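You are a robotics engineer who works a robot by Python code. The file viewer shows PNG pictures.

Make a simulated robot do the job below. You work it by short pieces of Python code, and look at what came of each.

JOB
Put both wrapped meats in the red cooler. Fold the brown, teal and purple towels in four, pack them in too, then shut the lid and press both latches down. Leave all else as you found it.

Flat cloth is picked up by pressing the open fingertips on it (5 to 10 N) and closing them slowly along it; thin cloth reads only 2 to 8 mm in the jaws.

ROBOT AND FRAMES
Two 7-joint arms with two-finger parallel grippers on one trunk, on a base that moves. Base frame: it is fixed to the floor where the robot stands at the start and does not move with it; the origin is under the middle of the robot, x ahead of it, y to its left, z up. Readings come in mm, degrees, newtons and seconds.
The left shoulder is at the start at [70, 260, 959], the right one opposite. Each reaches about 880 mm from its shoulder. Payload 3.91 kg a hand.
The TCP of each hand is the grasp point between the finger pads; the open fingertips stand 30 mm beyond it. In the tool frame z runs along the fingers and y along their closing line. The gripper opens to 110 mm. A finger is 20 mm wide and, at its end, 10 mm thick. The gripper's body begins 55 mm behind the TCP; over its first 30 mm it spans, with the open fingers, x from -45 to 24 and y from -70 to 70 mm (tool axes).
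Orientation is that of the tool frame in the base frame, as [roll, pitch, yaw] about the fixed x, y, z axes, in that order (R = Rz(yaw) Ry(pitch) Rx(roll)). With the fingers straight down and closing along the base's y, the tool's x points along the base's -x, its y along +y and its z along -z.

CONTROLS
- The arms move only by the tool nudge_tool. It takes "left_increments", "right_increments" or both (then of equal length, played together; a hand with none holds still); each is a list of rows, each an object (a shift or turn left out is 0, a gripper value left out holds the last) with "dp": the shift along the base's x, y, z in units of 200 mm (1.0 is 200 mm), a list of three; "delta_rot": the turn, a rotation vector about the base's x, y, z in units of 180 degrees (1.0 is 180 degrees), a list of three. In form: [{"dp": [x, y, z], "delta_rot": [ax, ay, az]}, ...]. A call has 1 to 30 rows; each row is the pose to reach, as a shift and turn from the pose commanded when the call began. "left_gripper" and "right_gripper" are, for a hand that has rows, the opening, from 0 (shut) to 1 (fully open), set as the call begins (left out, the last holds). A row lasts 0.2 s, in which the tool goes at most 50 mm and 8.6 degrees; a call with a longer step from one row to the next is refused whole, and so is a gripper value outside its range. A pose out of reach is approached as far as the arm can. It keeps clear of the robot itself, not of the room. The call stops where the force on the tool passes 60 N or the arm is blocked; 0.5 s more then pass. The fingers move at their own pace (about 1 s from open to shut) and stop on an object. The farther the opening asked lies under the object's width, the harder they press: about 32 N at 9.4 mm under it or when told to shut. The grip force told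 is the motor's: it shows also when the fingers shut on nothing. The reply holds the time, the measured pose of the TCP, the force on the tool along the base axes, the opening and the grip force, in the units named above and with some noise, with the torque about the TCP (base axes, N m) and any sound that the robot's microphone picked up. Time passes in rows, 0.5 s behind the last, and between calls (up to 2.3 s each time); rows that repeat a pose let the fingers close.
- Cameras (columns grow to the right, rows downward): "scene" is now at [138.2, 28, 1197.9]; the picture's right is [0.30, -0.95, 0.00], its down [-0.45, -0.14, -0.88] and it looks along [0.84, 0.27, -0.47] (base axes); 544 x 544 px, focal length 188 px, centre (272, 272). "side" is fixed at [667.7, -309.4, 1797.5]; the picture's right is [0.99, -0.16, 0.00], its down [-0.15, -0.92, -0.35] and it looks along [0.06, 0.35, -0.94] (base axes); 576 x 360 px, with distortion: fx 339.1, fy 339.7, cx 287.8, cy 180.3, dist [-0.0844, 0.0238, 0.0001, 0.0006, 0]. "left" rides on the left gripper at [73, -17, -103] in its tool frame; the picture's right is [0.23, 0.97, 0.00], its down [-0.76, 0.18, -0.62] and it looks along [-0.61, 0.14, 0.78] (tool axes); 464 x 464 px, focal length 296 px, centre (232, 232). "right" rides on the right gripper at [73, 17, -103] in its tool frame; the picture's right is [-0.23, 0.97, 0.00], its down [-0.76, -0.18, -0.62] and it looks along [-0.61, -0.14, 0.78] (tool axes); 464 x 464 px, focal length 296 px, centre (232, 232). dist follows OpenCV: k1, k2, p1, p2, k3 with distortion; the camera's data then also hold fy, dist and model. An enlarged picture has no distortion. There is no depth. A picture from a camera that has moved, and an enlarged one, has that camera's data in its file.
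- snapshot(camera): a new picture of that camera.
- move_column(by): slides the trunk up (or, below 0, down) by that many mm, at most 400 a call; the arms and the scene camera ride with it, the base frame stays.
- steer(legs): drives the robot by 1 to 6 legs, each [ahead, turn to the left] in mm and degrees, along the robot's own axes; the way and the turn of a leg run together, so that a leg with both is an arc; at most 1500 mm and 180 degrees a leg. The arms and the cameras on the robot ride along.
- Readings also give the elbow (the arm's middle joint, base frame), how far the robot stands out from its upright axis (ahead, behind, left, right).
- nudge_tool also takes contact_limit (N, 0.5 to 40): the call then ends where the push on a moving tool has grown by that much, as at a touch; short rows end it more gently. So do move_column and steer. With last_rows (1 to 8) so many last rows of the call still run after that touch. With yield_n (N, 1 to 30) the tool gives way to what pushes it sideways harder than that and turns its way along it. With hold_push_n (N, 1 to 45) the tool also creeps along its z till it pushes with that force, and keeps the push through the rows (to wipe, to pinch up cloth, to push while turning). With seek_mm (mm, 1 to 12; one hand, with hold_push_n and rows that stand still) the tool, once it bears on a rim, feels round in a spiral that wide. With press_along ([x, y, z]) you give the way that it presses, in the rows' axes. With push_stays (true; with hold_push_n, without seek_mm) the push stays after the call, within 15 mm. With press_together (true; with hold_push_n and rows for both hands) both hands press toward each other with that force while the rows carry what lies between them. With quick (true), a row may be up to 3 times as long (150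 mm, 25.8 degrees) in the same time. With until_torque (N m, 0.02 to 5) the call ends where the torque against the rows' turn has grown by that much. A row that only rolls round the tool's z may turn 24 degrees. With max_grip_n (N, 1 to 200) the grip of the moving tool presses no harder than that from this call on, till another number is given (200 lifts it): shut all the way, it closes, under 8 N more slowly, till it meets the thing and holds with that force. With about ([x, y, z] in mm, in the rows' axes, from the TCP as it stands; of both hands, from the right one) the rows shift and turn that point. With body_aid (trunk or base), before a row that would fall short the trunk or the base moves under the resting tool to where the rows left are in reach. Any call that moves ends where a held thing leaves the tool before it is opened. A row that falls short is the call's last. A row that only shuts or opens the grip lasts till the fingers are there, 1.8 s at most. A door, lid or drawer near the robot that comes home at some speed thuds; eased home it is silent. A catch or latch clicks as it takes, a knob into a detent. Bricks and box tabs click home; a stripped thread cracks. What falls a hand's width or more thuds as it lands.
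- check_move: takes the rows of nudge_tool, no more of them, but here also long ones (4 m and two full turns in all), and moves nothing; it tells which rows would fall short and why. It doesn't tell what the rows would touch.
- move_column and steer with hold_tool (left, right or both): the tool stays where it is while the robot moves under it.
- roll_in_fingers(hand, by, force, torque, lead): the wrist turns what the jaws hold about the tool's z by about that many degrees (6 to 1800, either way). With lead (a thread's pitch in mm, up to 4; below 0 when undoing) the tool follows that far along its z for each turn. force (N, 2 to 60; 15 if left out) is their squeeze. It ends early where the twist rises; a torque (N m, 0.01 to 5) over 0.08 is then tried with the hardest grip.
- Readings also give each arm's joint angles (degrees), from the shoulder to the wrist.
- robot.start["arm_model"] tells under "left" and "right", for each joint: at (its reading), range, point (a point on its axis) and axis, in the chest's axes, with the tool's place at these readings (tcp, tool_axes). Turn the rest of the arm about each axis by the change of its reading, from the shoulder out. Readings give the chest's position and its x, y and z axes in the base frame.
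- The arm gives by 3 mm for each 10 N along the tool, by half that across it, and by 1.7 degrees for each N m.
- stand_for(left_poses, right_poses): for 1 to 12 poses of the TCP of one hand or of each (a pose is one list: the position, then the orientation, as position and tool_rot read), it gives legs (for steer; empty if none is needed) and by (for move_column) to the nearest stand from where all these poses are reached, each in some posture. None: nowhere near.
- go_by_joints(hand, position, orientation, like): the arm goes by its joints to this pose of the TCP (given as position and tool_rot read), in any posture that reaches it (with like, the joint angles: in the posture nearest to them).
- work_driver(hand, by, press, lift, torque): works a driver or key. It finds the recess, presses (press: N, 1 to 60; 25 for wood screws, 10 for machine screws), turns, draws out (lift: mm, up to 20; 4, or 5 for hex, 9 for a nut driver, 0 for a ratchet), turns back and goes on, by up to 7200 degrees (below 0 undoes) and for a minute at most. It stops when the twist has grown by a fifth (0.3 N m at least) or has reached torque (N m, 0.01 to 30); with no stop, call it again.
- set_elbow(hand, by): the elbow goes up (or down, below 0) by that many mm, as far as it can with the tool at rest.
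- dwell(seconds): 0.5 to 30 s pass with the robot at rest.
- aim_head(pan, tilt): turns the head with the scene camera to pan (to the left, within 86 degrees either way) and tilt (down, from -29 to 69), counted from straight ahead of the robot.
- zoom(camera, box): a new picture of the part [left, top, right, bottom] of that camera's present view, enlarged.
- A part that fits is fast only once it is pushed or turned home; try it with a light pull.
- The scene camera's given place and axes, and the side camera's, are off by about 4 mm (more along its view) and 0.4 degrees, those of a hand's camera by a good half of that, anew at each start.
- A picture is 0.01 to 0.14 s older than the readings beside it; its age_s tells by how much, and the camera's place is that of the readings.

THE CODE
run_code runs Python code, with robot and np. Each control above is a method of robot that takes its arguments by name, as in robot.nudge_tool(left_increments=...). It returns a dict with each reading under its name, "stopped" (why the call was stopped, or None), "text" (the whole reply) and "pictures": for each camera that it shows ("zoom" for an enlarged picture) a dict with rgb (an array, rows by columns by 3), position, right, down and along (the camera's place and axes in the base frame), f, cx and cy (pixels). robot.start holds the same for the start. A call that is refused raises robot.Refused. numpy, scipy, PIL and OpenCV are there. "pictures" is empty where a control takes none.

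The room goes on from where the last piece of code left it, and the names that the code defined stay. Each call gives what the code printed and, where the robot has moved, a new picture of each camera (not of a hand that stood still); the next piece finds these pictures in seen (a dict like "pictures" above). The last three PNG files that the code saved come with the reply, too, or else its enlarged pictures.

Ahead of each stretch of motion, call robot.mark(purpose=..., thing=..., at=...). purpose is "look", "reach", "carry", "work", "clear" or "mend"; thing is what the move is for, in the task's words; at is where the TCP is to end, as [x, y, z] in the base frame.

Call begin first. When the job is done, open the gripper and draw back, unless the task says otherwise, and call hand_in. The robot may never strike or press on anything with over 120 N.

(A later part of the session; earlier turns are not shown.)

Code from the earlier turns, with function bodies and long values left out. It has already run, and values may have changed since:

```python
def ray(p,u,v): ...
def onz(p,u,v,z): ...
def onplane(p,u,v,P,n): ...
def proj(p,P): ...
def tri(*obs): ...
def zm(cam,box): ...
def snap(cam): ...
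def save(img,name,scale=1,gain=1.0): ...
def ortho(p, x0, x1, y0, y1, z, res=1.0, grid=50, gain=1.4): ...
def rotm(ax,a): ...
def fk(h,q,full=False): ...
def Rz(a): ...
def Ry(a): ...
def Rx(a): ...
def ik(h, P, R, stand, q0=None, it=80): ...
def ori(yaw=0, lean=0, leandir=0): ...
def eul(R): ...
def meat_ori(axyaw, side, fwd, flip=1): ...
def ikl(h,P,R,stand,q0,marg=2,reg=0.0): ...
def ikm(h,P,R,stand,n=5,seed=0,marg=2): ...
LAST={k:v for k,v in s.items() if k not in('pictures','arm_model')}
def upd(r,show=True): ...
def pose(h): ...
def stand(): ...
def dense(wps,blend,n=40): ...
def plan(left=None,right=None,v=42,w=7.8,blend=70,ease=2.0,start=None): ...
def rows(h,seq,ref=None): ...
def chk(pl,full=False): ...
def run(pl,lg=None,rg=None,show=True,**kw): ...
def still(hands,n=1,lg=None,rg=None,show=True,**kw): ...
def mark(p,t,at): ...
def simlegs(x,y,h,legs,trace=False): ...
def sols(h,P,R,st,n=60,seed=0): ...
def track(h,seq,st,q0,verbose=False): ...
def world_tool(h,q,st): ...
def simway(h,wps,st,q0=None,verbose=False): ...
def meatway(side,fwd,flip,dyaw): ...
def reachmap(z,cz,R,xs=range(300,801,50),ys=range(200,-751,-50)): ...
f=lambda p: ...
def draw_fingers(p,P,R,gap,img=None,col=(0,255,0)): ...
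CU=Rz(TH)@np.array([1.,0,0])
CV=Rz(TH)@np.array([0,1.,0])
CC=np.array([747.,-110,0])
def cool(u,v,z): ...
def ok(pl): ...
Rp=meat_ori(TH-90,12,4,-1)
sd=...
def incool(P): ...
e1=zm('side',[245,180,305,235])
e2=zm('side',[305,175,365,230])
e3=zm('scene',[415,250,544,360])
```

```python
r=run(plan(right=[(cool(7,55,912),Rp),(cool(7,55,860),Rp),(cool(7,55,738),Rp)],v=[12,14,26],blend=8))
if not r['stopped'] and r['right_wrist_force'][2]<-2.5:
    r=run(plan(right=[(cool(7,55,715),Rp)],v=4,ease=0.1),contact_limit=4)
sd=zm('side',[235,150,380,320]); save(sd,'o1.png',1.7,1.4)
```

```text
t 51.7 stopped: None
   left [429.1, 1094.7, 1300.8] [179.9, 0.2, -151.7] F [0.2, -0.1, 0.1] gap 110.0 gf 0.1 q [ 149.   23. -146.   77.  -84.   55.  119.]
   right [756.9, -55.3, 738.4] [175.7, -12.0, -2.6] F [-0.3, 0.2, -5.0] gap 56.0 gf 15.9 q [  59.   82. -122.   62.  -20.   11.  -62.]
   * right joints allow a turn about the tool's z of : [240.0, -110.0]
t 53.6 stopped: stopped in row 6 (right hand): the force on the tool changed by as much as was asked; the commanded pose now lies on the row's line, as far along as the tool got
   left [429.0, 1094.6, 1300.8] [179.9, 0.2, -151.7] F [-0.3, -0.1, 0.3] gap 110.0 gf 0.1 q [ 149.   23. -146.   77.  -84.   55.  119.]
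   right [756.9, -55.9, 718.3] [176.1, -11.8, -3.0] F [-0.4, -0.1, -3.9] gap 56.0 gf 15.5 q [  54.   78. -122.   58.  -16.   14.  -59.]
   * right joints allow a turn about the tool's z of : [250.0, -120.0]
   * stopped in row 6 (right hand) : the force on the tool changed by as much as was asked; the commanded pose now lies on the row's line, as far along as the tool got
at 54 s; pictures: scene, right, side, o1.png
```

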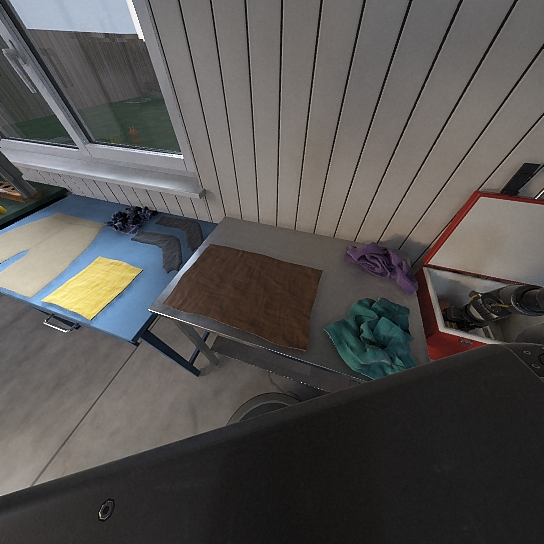

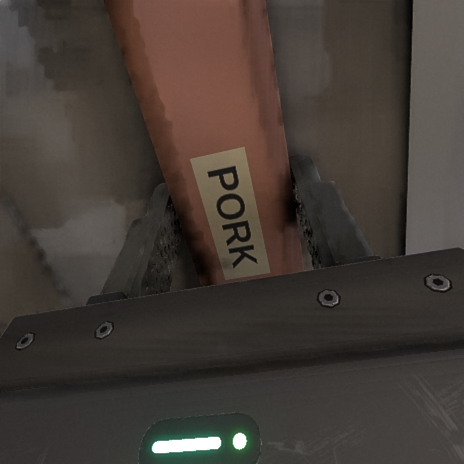

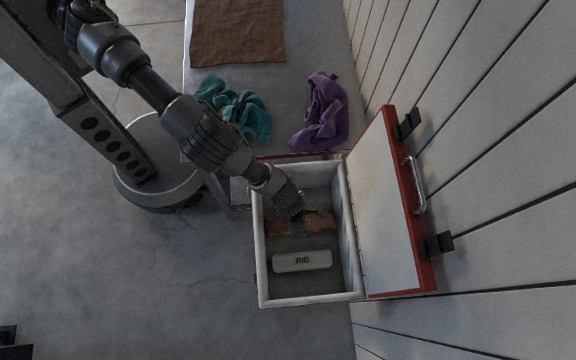

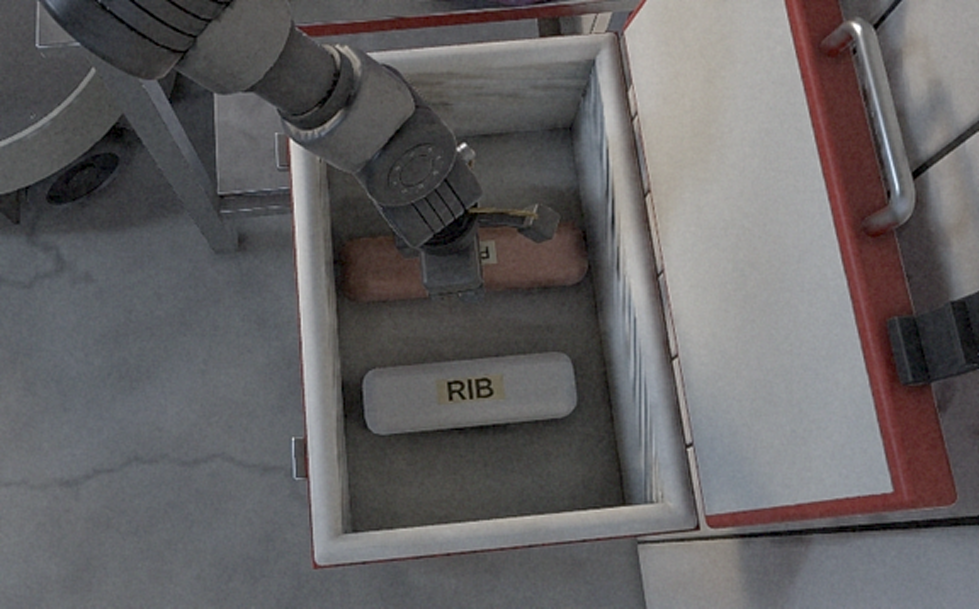

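```python
mark('clear','wrapped meat (pork)',cool(0,70,935))
r=still(['right'],1,rg=80,show=False)
st0=stand()
def evalway(h,wps,st,q0,cur=None):
    q=np.array(q0,float); cur=cur or world_tool(h,q,st); out=[];mg=[]
    for wp in wps:
        pl=plan(**{h:[wp]},start={h:cur},v=50,w=10,ease=0.01)[h]; e,Q=track(h,pl,st,q); q=Q[-1]; cur=(np.array(wp[0],float),wp[1]); out.append(int(e.max()))
    return out,q
qr=np.array([95,10,-115,70,-60,10,-90.]); ql=LAST['left_joint angles']
for hd in (28.5,20,12,5,-3):
    st=(st0[0]+3,st0[1]-2,hd,st0[3])
    R_=[([745,511,950],ori(-94)),([751,511,881],ori(-94)),([640,520,975],ori(-94,12,0)),([515,526,895],ori(-94,25,0)),([500,560,980],ori(-140,0,0)),([560,765,950],ori(-184,0,0)),([560,765,885],ori(-184,0,0)),([570,700,1170],ori(-184,0,0))]
    L_=[([780,990,950],ori(-94)),([788,990,881],ori(-94)),([670,997,975],ori(-94,12,0)),([547,1004,895],ori(-94,25,0))]
    L2=[([780,990,950],ori(-94,15,90)),([788,990,881],ori(-94,15,90))]
    print(hd,'R',evalway('right',R_,st,qr)[0],'L',evalway('left',L_,st,ql)[0],evalway('left',L2,st,ql)[0])
```

```text
28.5 R [0, 0, 0, 10, 7, 0, 0, 0] L [71, 96, 62, 0] [69, 87]
20 R [0, 0, 0, 0, 0, 0, 0, 0] L [42, 60, 48, 140] [32, 48]
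12 R [0, 0, 0, 0, 0, 5, 7, 0] L [15, 26, 0, 0] [10, 18]
5 R [0, 0, 0, 0, 0, 36, 37, 30] L [0, 0, 0, 0] [0, 0]
-3 R [0, 0, 0, 0, 0, 73, 74, 66] L [0, 0, 0, 0] [0, 0]
at 54 s; pictures: scene, right, side
```

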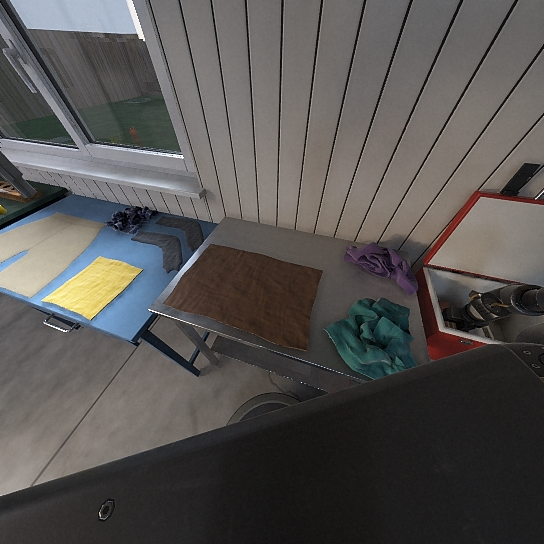

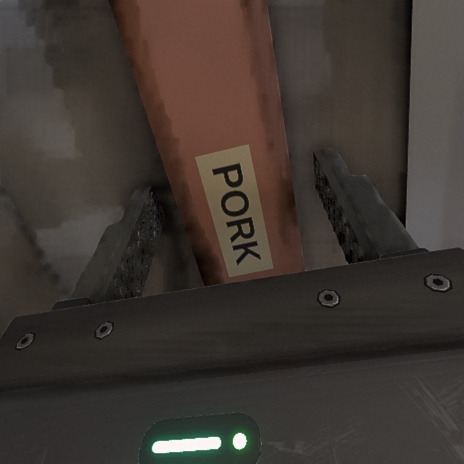

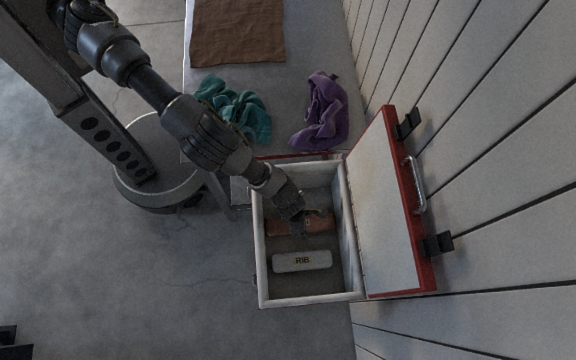

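```python
print(LAST['right_position'],LAST['right_finger_gap'],stand())
RF=ori(-94)
for z1,z2,xm in [(935,985,790),(930,980,810),(925,975,820)]:
    way=[(cool(4,60,830),Rp),(cool(3,75,z1),Rp),([xm,230,z2],ori(-135,6,20)),([751,505,960],RF),([751,511,935],RF)]
    pl=plan(right=way,blend=[30,70,120,25],v=46); o=ok(pl)
    e,Q=track('right',pl['right'],stand(),LAST['right_joint angles']); print(o,e.max(),Q[-1])
    if o[0]: break
if o[0]:
    # fingers stay at 80 till clear of the pork
    mark('reach','brown towel',[751,511,881]); r=run(pl)
    r=upd(robot.steer(legs=[[0,-24]],hold_tool='right')); print(stand())
```

```text
[757.3, -55.8, 718.9] 80.0 (133.9, 526.4, 28.5, 1230.1)
(True, 'every row is in reach') 0.26351284468904923 [ 102.6   37.3 -118.6   98.2  -67.9    6.9  -87.8]
t 59.1 stopped: None
   left [428.5, 1095.7, 1300.5] [179.9, 0.2, -151.7] F [0.0, -0.4, 0.3] gap 110.0 gf 0.0 q [ 149.   23. -146.   77.  -84.   55.  119.]
   right [750.5, 510.8, 934.7] [-179.8, 0.0, 86.2] F [-0.3, 0.0, 0.1] gap 80.0 gf 0.0 q [ 102.   37. -117.   99.  -69.    6.  -87.]
   * right joints allow a turn about the tool's z of : [260.0, -90.0]
t 63.8 stopped: None
   left [635.3, 928.3, 1300.4] [179.9, 0.1, -175.7] F [0.1, -0.4, 0.1] gap 110.0 gf 0.0 q [ 149.   23. -146.   77.  -85.   55.  119.]
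   right [750.8, 511.0, 935.0] [-179.9, -0.1, 86.0] F [-0.1, -0.3, 0.3] gap 80.0 gf 0.0 q [  99.   -2. -119.   63.  -67.   21. -105.]
(140.3, 525.1, 4.3, 1230.1)
at 64 s; pictures: scene, right, left, side
```

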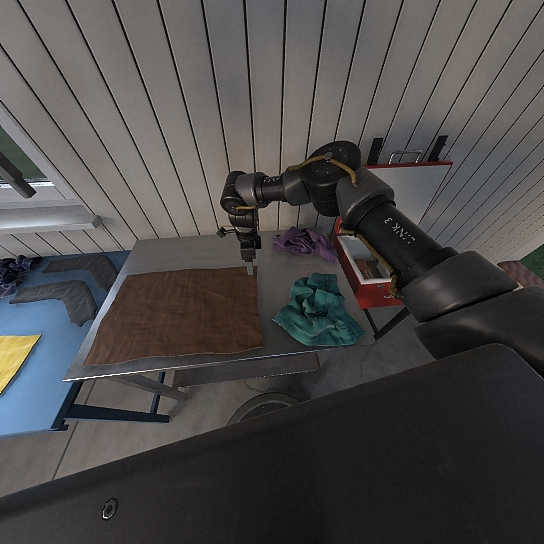

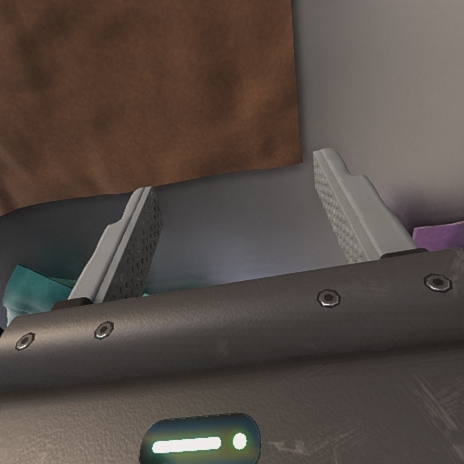

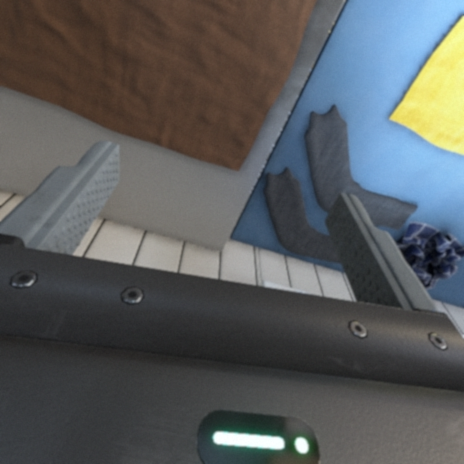

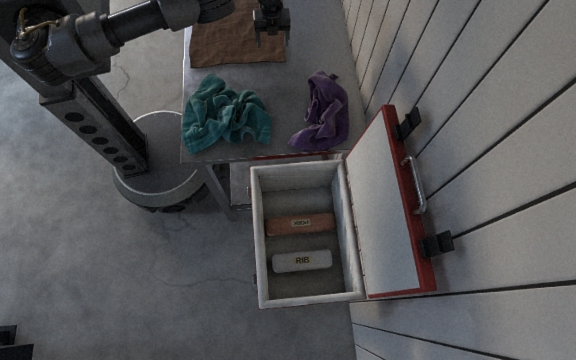

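```python
print('FR',onz(seen['right'],302,163,851),onz(seen['right'],150,186,851),onz(seen['right'],293,10,851),'FL',onz(seen['left'],238,170,851))
pl=plan(left=[([770,985,1020],ori(-88)),([788,990,935],RF)],blend=60)
o=ok(plan(left=[([770,985,1020],ori(-88)),([788,990,935],RF),([788,990,878],RF)],blend=60)); print(o)
if o[0]:
    pl['right']=[pose('right')]*len(pl['left'])
    mark('reach','brown towel',[788,990,881]); r=run(pl,lg=50,rg=50,max_grip_n=200)
    pL=snap('left'); pR=snap('right')
    save(np.hstack([draw_fingers(pL,np.array([788,990,881]),RF,50),draw_fingers(pR,np.array([751,511,881]),RF,50)]),'o1.png',1.3,1.2)
```

```text
FR [791.6 484.6 851. ] [684.5 498.8 851. ] [800.1 569.1 851. ] FL [ 825.3 1002.3  851. ]
(True, 'every row is in reach')
t 67.4 stopped: None
   left [788.1, 989.3, 934.8] [-179.8, 0.1, 86.0] F [0.0, 0.0, 0.3] gap 50.4 gf 0.1 q [  95.   19. -140.   33.  -63.   42.   14.]
   right [751.1, 511.0, 934.4] [-179.9, -0.1, 86.0] F [-0.1, 0.0, 0.0] gap 49.8 gf 0.0 q [  98.   -2. -119.   63.  -67.   21. -105.]
   * left joints allow a turn about the tool's z of : [190.0, -170.0]
   * right joints allow a turn about the tool's z of : [280.0, -80.0]
at 67 s; pictures: scene, right, left, side, o1.png
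```

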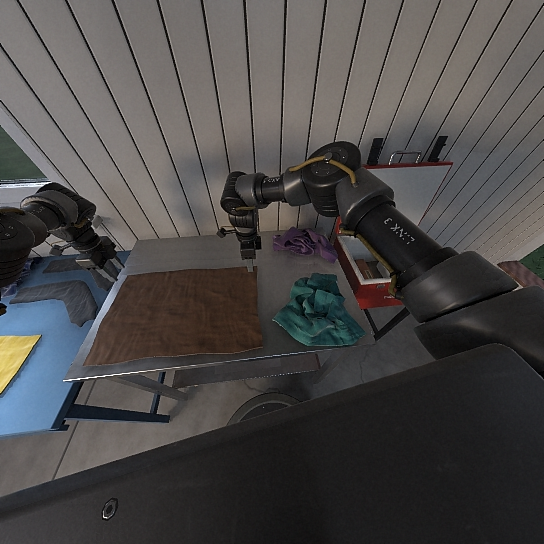

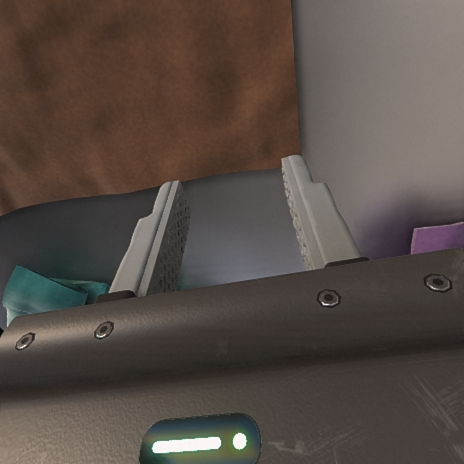

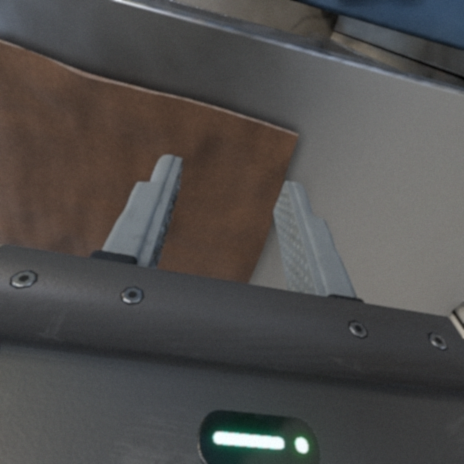

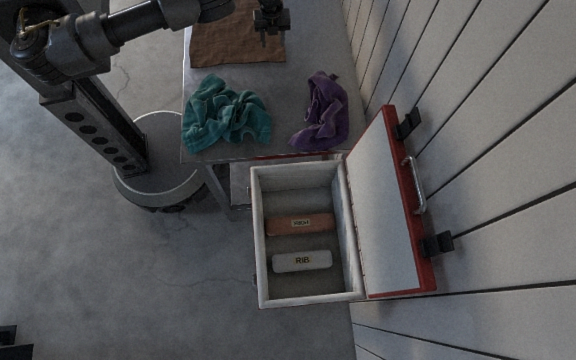

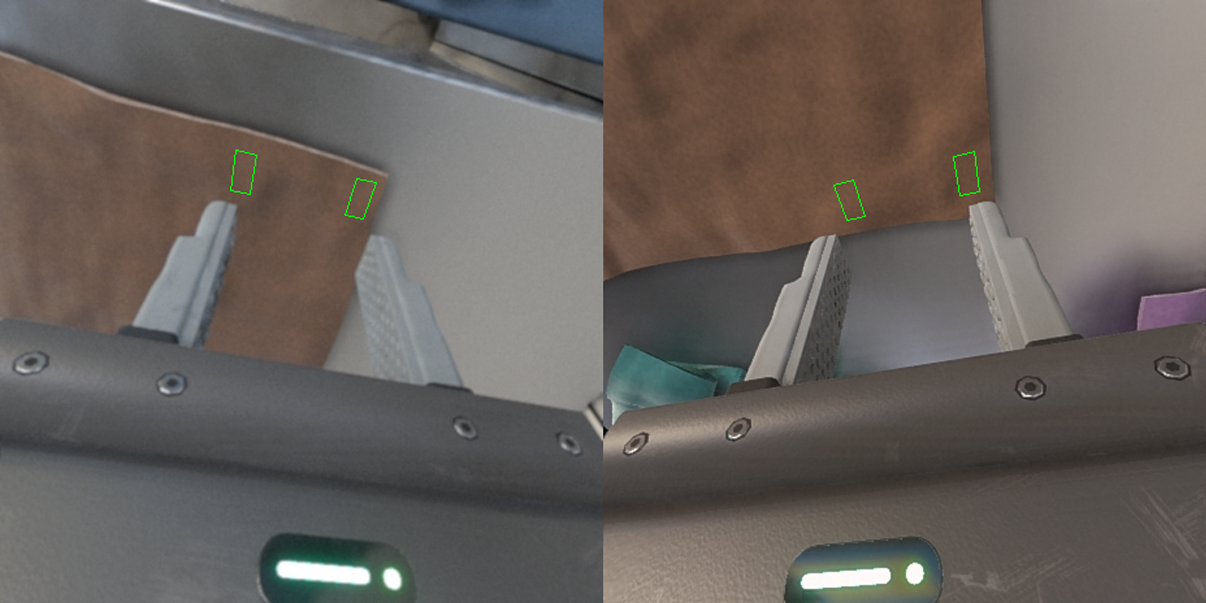

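```python
r=run(plan(left=[([790,989,888],RF)],right=[([755,510,888],RF)],v=25),show=False)
mark('work','brown towel',[755,510,880])
r=still(['left','right'],6,hold_push_n=7); print(r['text'])
```

```text
t 70.5 stopped: None
   left [789.4, 989.9, 874.6] [179.6, -0.3, 86.0] F [0.2, 0.1, 4.0] gap 50.4 gf 0.0 q [  87.   16. -142.   26.  -56.   44.   17.]
   right [754.5, 509.9, 875.1] [180.0, -0.1, 86.0] F [0.5, 0.3, 3.5] gap 49.8 gf 0.1 q [  92.   -4. -122.   57.  -63.   19. -107.]
   * left_mean force : [0.11, -0.04, 1.14]
   * right_mean force : [-0.09, 0.0, 0.72]
   * left joints allow a turn about the tool's z of : [190.0, -160.0]
   * right joints allow a turn about the tool's z of : [290.0, -80.0]
time_s: 70.5
left_position: [789.4, 989.9, 874.6]
left_tool_rot: [179.6, -0.3, 86.0]
left_wrist_force: [0.2, 0.1, 4.0]
left_mean force: [0.11, -0.04, 1.14]
left_torque: [0.03, 0.0, 0.0]
left_finger_gap: 50.4
left_gripper_force: 0.0
left_joint angles: [87.3, 16.4, -142.3, 26.3, -56.4, 43.7, 17.0]
left_elbow: [548.0, 904.0, 1189.9]
right_position: [754.5, 509.9, 875.1]
right_tool_rot: [180.0, -0.1, 86.0]
right_wrist_force: [0.5, 0.3, 3.5]
right_mean force: [-0.09, 0.0, 0.72]
right_torque: [0.02, -0.06, 0.01]
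right_finger_gap: 49.8
right_gripper_force: 0.1
right_joint angles: [92.1, -3.8, -122.5, 57.0, -62.7, 19.0, -106.9]
right_elbow: [598.0, 349.0, 1229.0]
left joints allow a turn about the tool's z of: [190.0, -160.0]
right joints allow a turn about the tool's z of: [290.0, -80.0]
trunk travel left (down, up): [-740.0, 200.0]
robot x, y, heading: [140.3, 525.1, 4.3]
stands out: [740.0, 280.0, 520.0, 320.0]
chest position: [137.5, 524.1, 1231.5]
chest axes: [[0.9973, 0.0728, 0.0007], [-0.0728, 0.9973, 0.0001], [-0.0007, -0.0002, 1.0]]
head pan, tilt: [-14.1, 50.0]
at 70 s; pictures: scene, right, left, side
```

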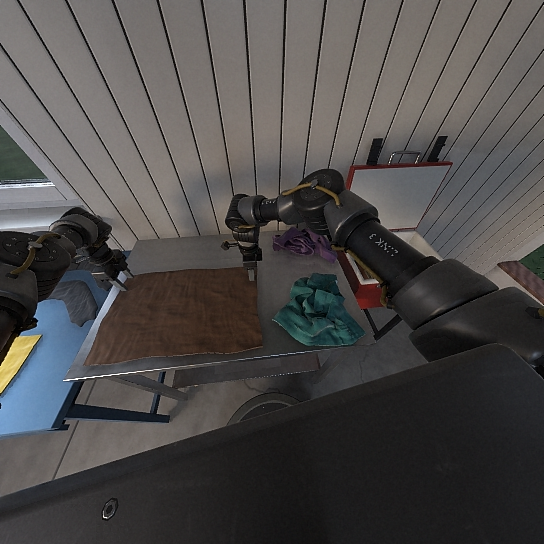

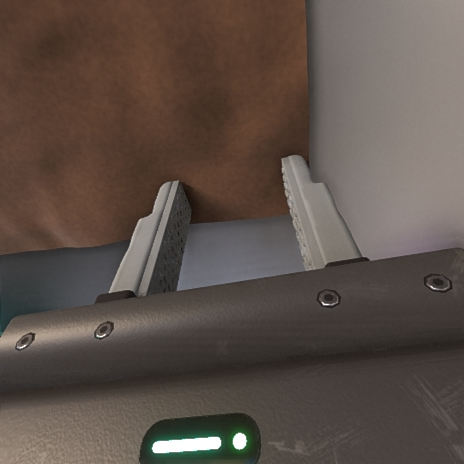

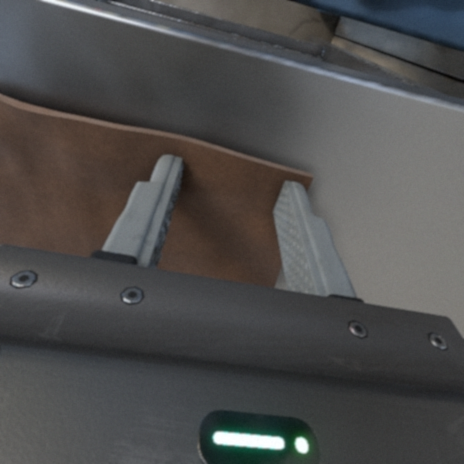

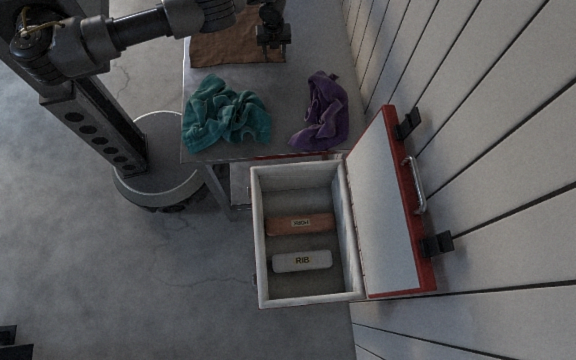

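```python
r=still(['left','right'],3,hold_push_n=7.5)
r=still(['left','right'],6,lg=0,rg=0,hold_push_n=7,max_grip_n=25)
```

```text
t 71.3 stopped: None
   left [789.4, 989.9, 874.1] [179.6, -0.3, 86.0] F [0.3, 0.2, 7.4] gap 50.4 gf 0.1 q [  87.   16. -142.   26.  -56.   44.   17.]
   right [754.6, 510.0, 874.6] [180.0, -0.2, 86.0] F [0.3, -0.2, 6.3] gap 49.8 gf 0.0 q [  92.   -4. -123.   57.  -63.   19. -107.]
   * left_mean force : [0.05, 0.14, 5.47]
   * right_mean force : [0.23, -0.2, 5.25]
   * left joints allow a turn about the tool's z of : [190.0, -160.0]
   * right joints allow a turn about the tool's z of : [290.0, -80.0]
t 74.1 stopped: None
   left [790.0, 989.2, 874.1] [179.5, -0.1, 86.1] F [1.3, -1.5, 7.3] gap 4.4 gf 32.6 q [  87.   16. -142.   26.  -56.   44.   17.]
   right [754.1, 510.4, 875.0] [179.8, -0.2, 86.1] F [0.5, 1.5, 6.0] gap 5.4 gf 23.2 q [  92.   -4. -122.   57.  -63.   19. -107.]
   * left_mean force : [1.09, -1.24, 6.89]
   * right_mean force : [0.55, 1.45, 7.06]
   * left joints allow a turn about the tool's z of : [190.0, -160.0]
   * right joints allow a turn about the tool's z of : [290.0, -80.0]
at 74 s; pictures: scene, right, left, side
```

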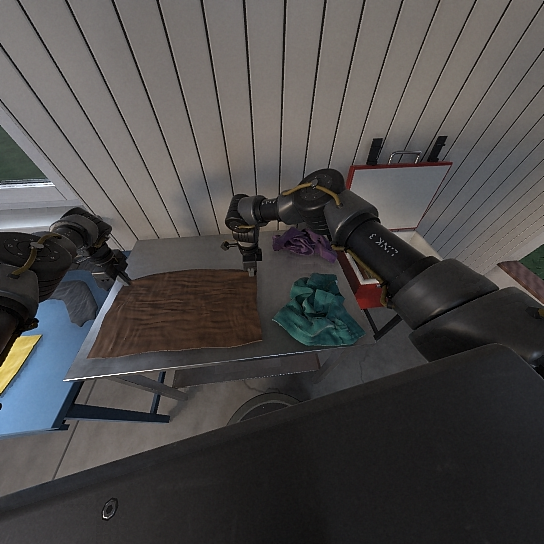

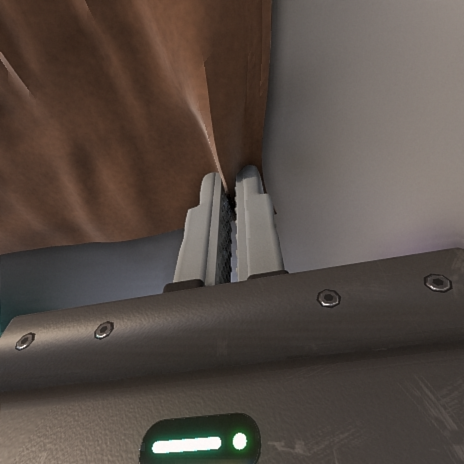

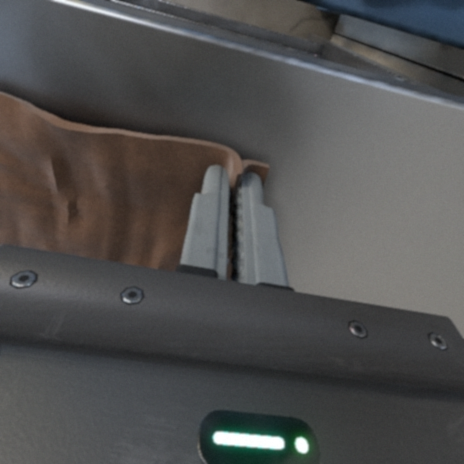

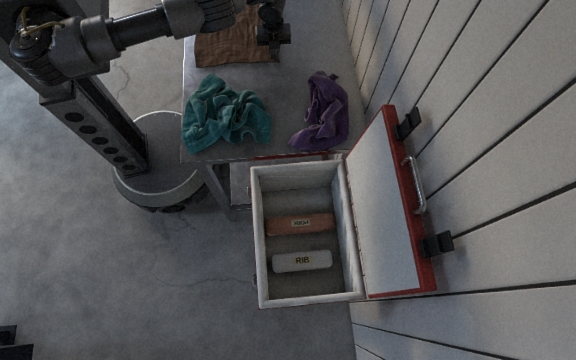

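```python
ZT=845
sz=zm('scene',[60,230,300,400]); save(ortho(sz,420,880,440,1080,ZT+3,0.7,gain=1.3),'o1.png')
a=zm('right',[150,100,320,270]); b=zm('left',[150,100,320,270]); save(np.hstack([b['rgb'],a['rgb']]),'o2.png',1.1,1.3)
```

```text
at 74 s; pictures: o1.png, o2.png
```

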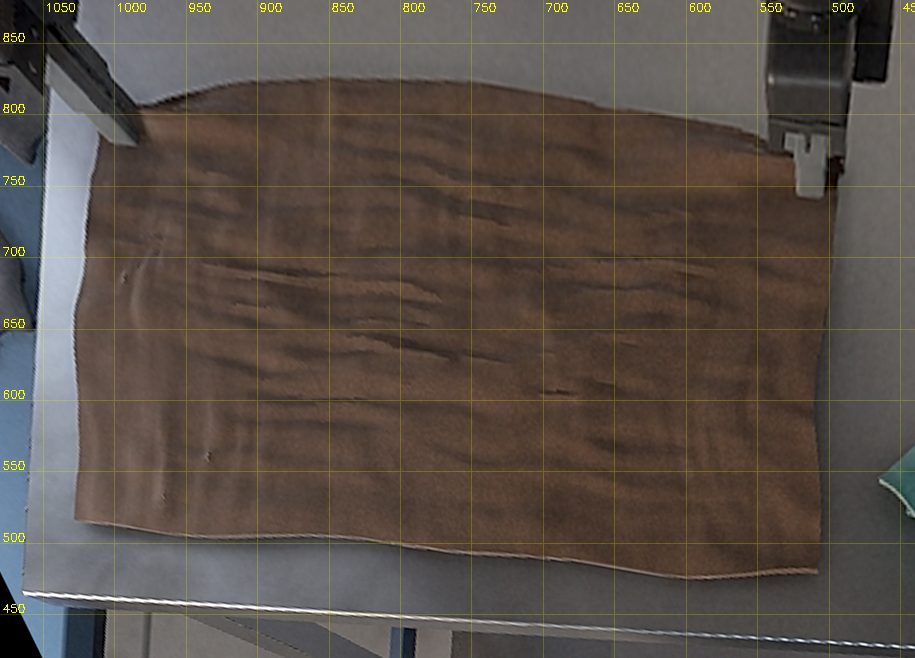

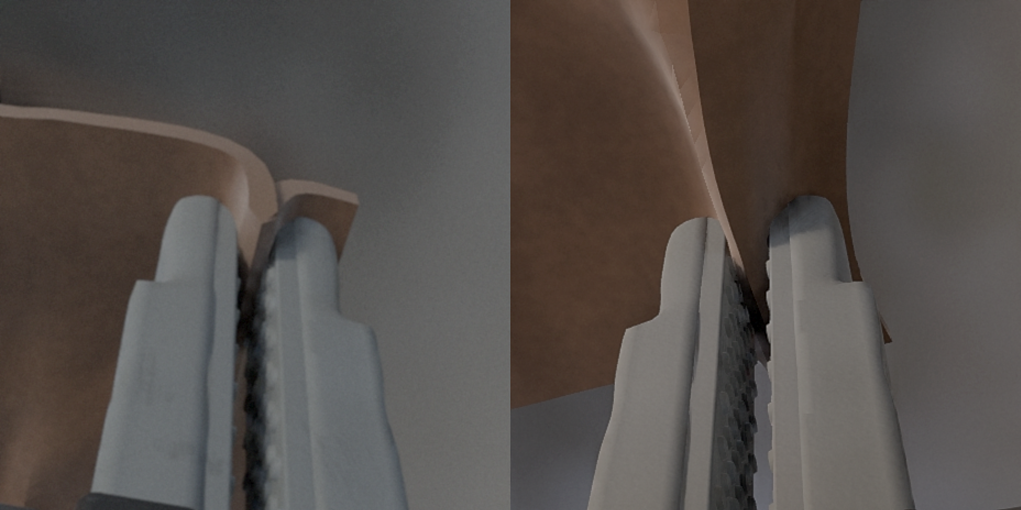

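```python
U=Rz(-4)@np.array([1.,0,0]); V=Rz(-4)@np.array([0,1.,0])
P0={h:pose(h)[0] for h in ('left','right')}
def tip2tcp(T,R): return np.array(T,float)-30*R[:,2]
def arcpt(h,u,hh,lean,dv=0):
    R=ori(-94,lean,-4); T=P0[h]+(u-275)*U+dv*V; T[2]=ZT+hh; return (tip2tcp(T,R),R)
A1=[(264,45,0),(222,88,5),(166,102,12)]; A2=[(110,85,22),(72,45,30),(57,16,35)]
W=lambda A:{h:[arcpt(h,*a) for a in A] for h in ('left','right')}
print(ok(plan(**W(A1+A2),v=22,blend=25)))
mark('work','brown towel',arcpt('right',*A2[-1])[0])
r=run(plan(**W(A1),v=22,blend=25))
a=zm('side',[170,0,310,90]); save(a,'o1.png',1.6,1.3); b=zm('scene',[60,210,300,400]); save(b,'o2.png',1.6,1.3)
```

```text
(False, 'right hand would fall short: row 16, 17 (row 16: joint 2, 5 at its end (1 is at the shoulder); short by 5.0 mm and 1.0 degrees; the last pose is in reach with the trunk moved by 50.0 mm; with body_aid the robot looks for a place from which the rows are in reach)')
t 76.6 stopped: None
   left [675.3, 997.8, 972.4] [168.3, 0.2, 85.9] F [0.1, -0.3, -0.1] gap 4.2 gf 31.7 q [ 104.   54. -114.   92.  -67.    2.   30.]
   right [640.1, 518.5, 972.9] [168.4, 0.3, 85.9] F [0.0, 0.7, -0.1] gap 4.8 gf 20.6 q [ 107.    2. -113.  104.  -68.   -0.  -72.]
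   * left joints allow a turn about the tool's z of : [210.0, -140.0]
   * right joints allow a turn about the tool's z of : [240.0, -110.0]
at 77 s; pictures: scene, right, left, side, o1.png, o2.png
```

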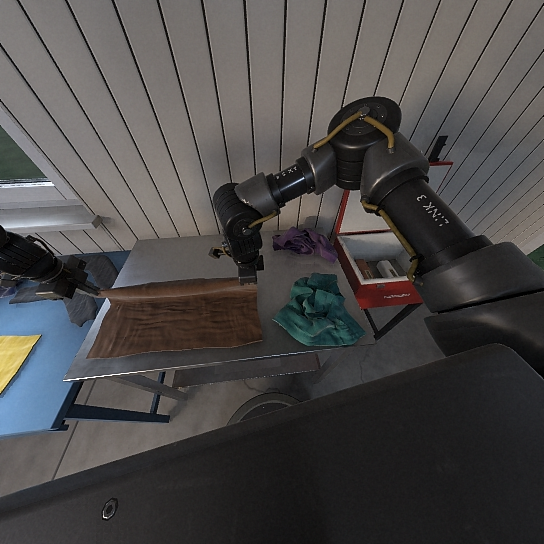

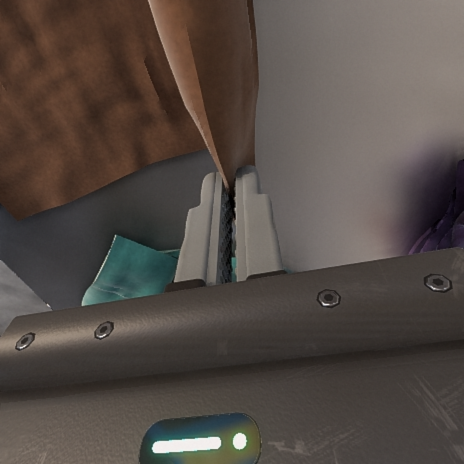

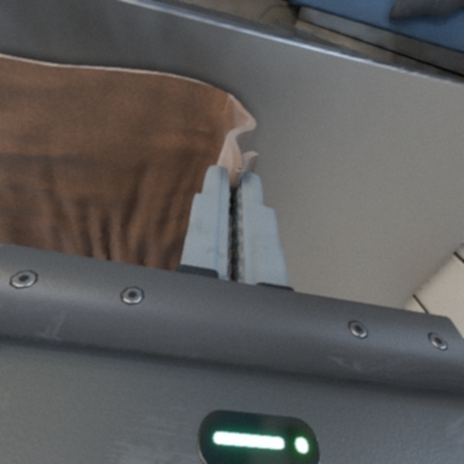

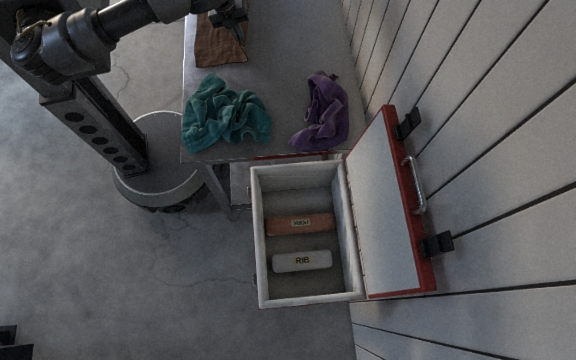

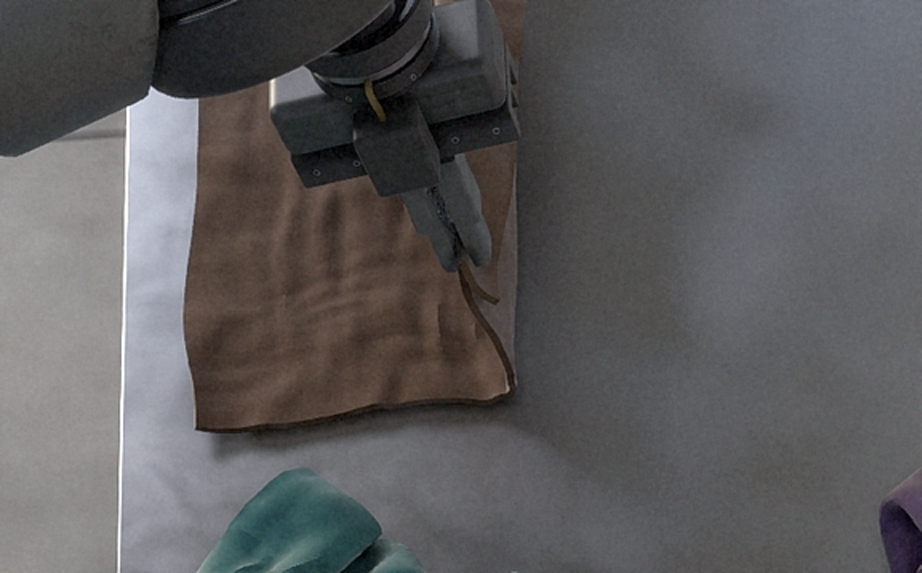

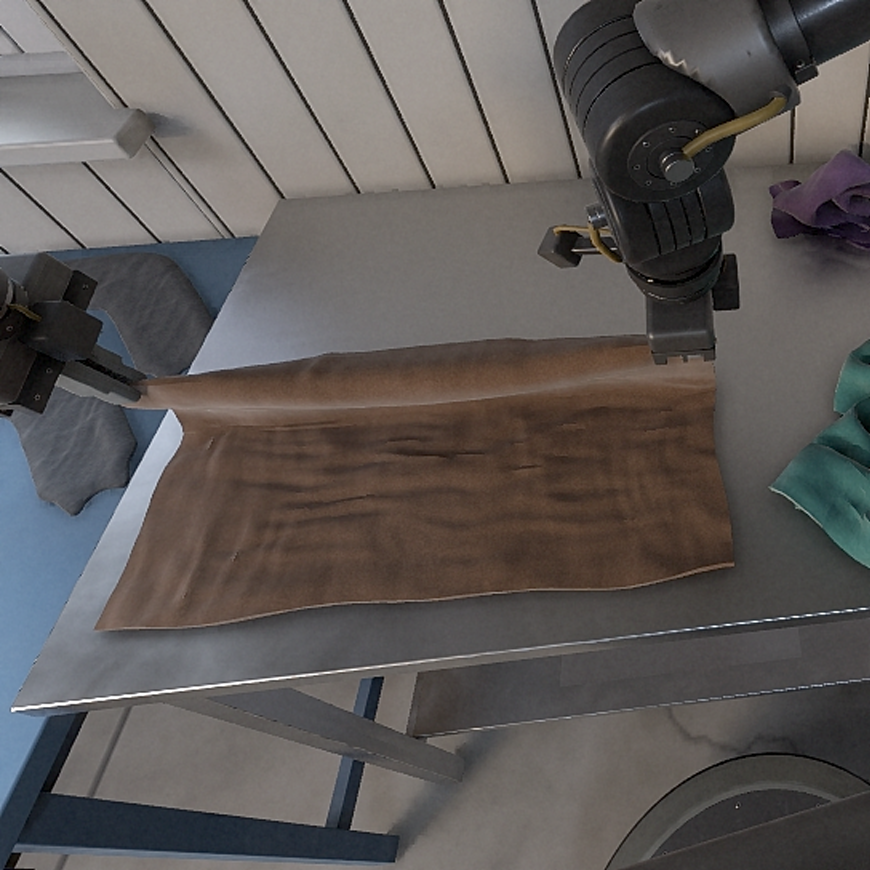

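```python
def arcpt(h,u,hh,lean,dv=0):
    R=ori(-94,lean,-4); T=P0[h]+(u-275)*U+dv*V*(1 if h=='left' else -1); T[2]=ZT+hh; return (tip2tcp(T,R),R)
B1=[(205,200,10,2),(245,298,10,3)]; B2=[(222,280,9,3),(190,258,8,3),(110,175,4,3),(40,108,0,3)]; B3=[(100,90,0,2),(140,55,0,1),(158,16,0,0)]
print(ok(plan(**W(B1+B2+B3),v=26,blend=[60,0,15,30,30,0,25,25])))
mark('work','brown towel',arcpt('right',*B2[-1])[0])
r=run(plan(**W(B1),v=32,blend=60))
b=zm('scene',[20,130,300,400]); save(b,'o2.png',1.6,1.3); a=zm('side',[170,0,310,90]); save(a,'o1.png',1.6,1.3)
```

```text
(True, 'every row is in reach')
t 79.0 stopped: None
   left [755.1, 993.6, 1172.3] [169.9, -0.2, 85.9] F [-0.2, -1.7, -0.4] gap 4.2 gf 31.4 q [ 125.   31. -131.   59.  -77.   33.   16.]
   right [718.6, 509.8, 1171.7] [169.8, -0.2, 86.0] F [-0.2, 1.8, -0.4] gap 4.8 gf 21.3 q [ 129.    1. -118.   82.  -69.   32.  -93.]
   * left joints allow a turn about the tool's z of : [190.0, -160.0]
   * right joints allow a turn about the tool's z of : [270.0, -90.0]
at 80 s; pictures: scene, right, left, side, o2.png, o1.png
```

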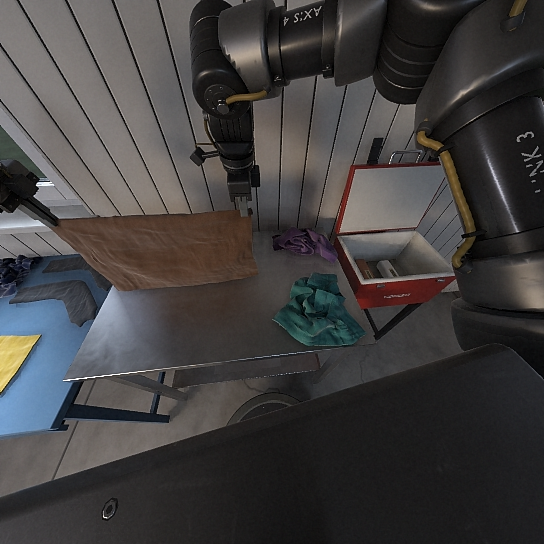

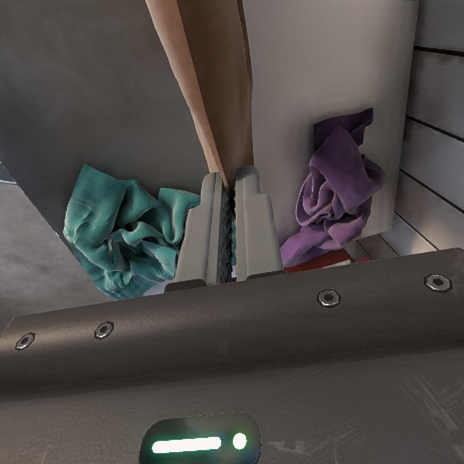

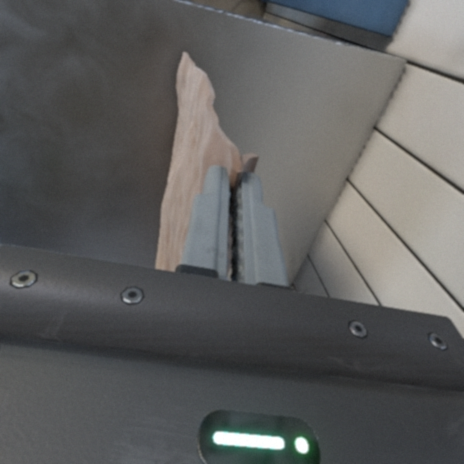

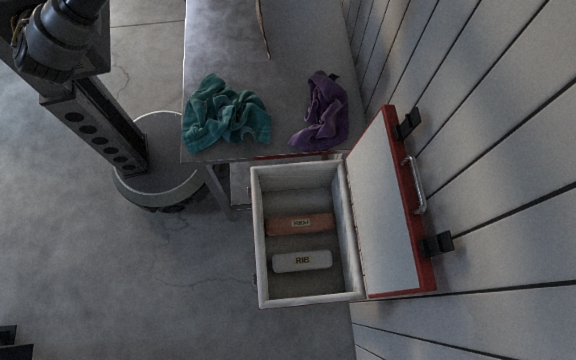

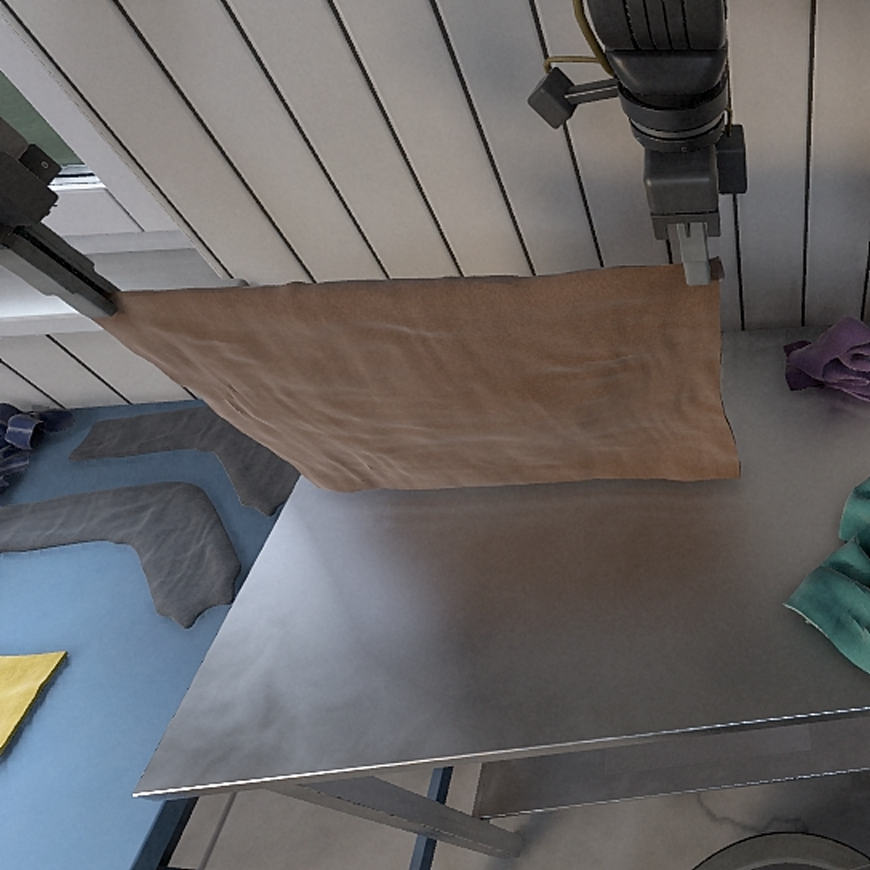

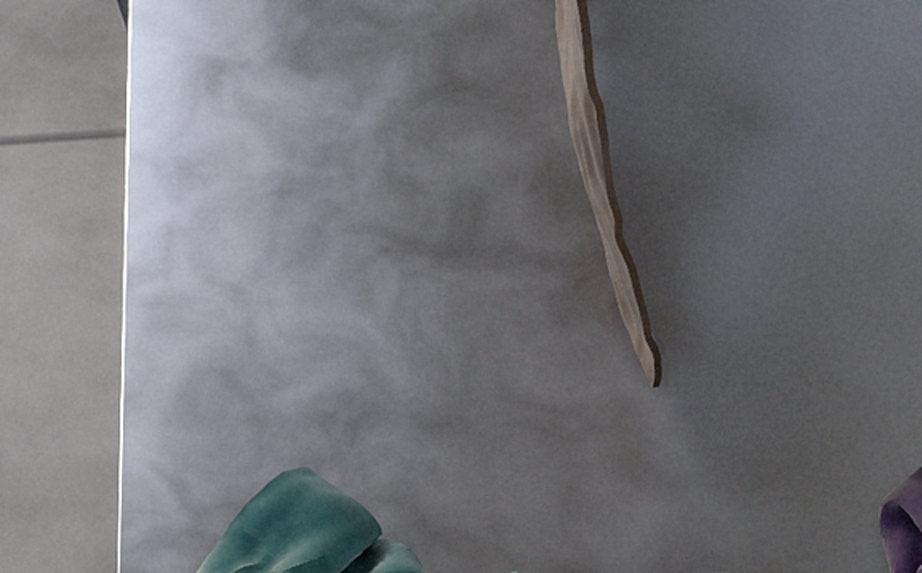

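```python
PV1=zm('right',[270,95,410,285]); TV1=zm('right',[55,150,215,310])
r=run(plan(**W(B2),v=24,blend=[15,30,30]))
b=zm('scene',[20,200,300,420]); save(b,'o2.png',1.6,1.3); a=zm('side',[170,0,310,90]); save(a,'o1.png',1.6,1.3)
save(ortho(b,420,880,440,1080,ZT+3,0.7,gain=1.3),'o3.png')
```

```text
t 84.8 stopped: None
   left [555.3, 1008.1, 983.0] [179.9, -0.3, 86.0] F [-0.3, -1.9, 0.0] gap 4.2 gf 31.9 q [ 119.   60. -129.  111.  -73.    8.   39.]
   right [519.4, 523.7, 983.4] [179.9, 0.1, 86.0] F [0.1, 1.9, -0.2] gap 4.8 gf 21.0 q [ 110.    1. -111.  121.  -63.    8.  -54.]
   * left joints allow a turn about the tool's z of : [210.0, -130.0]
   * right joints allow a turn about the tool's z of : [220.0, -120.0]
at 85 s; pictures: scene, right, left, side, o2.png, o1.png, o3.png
```

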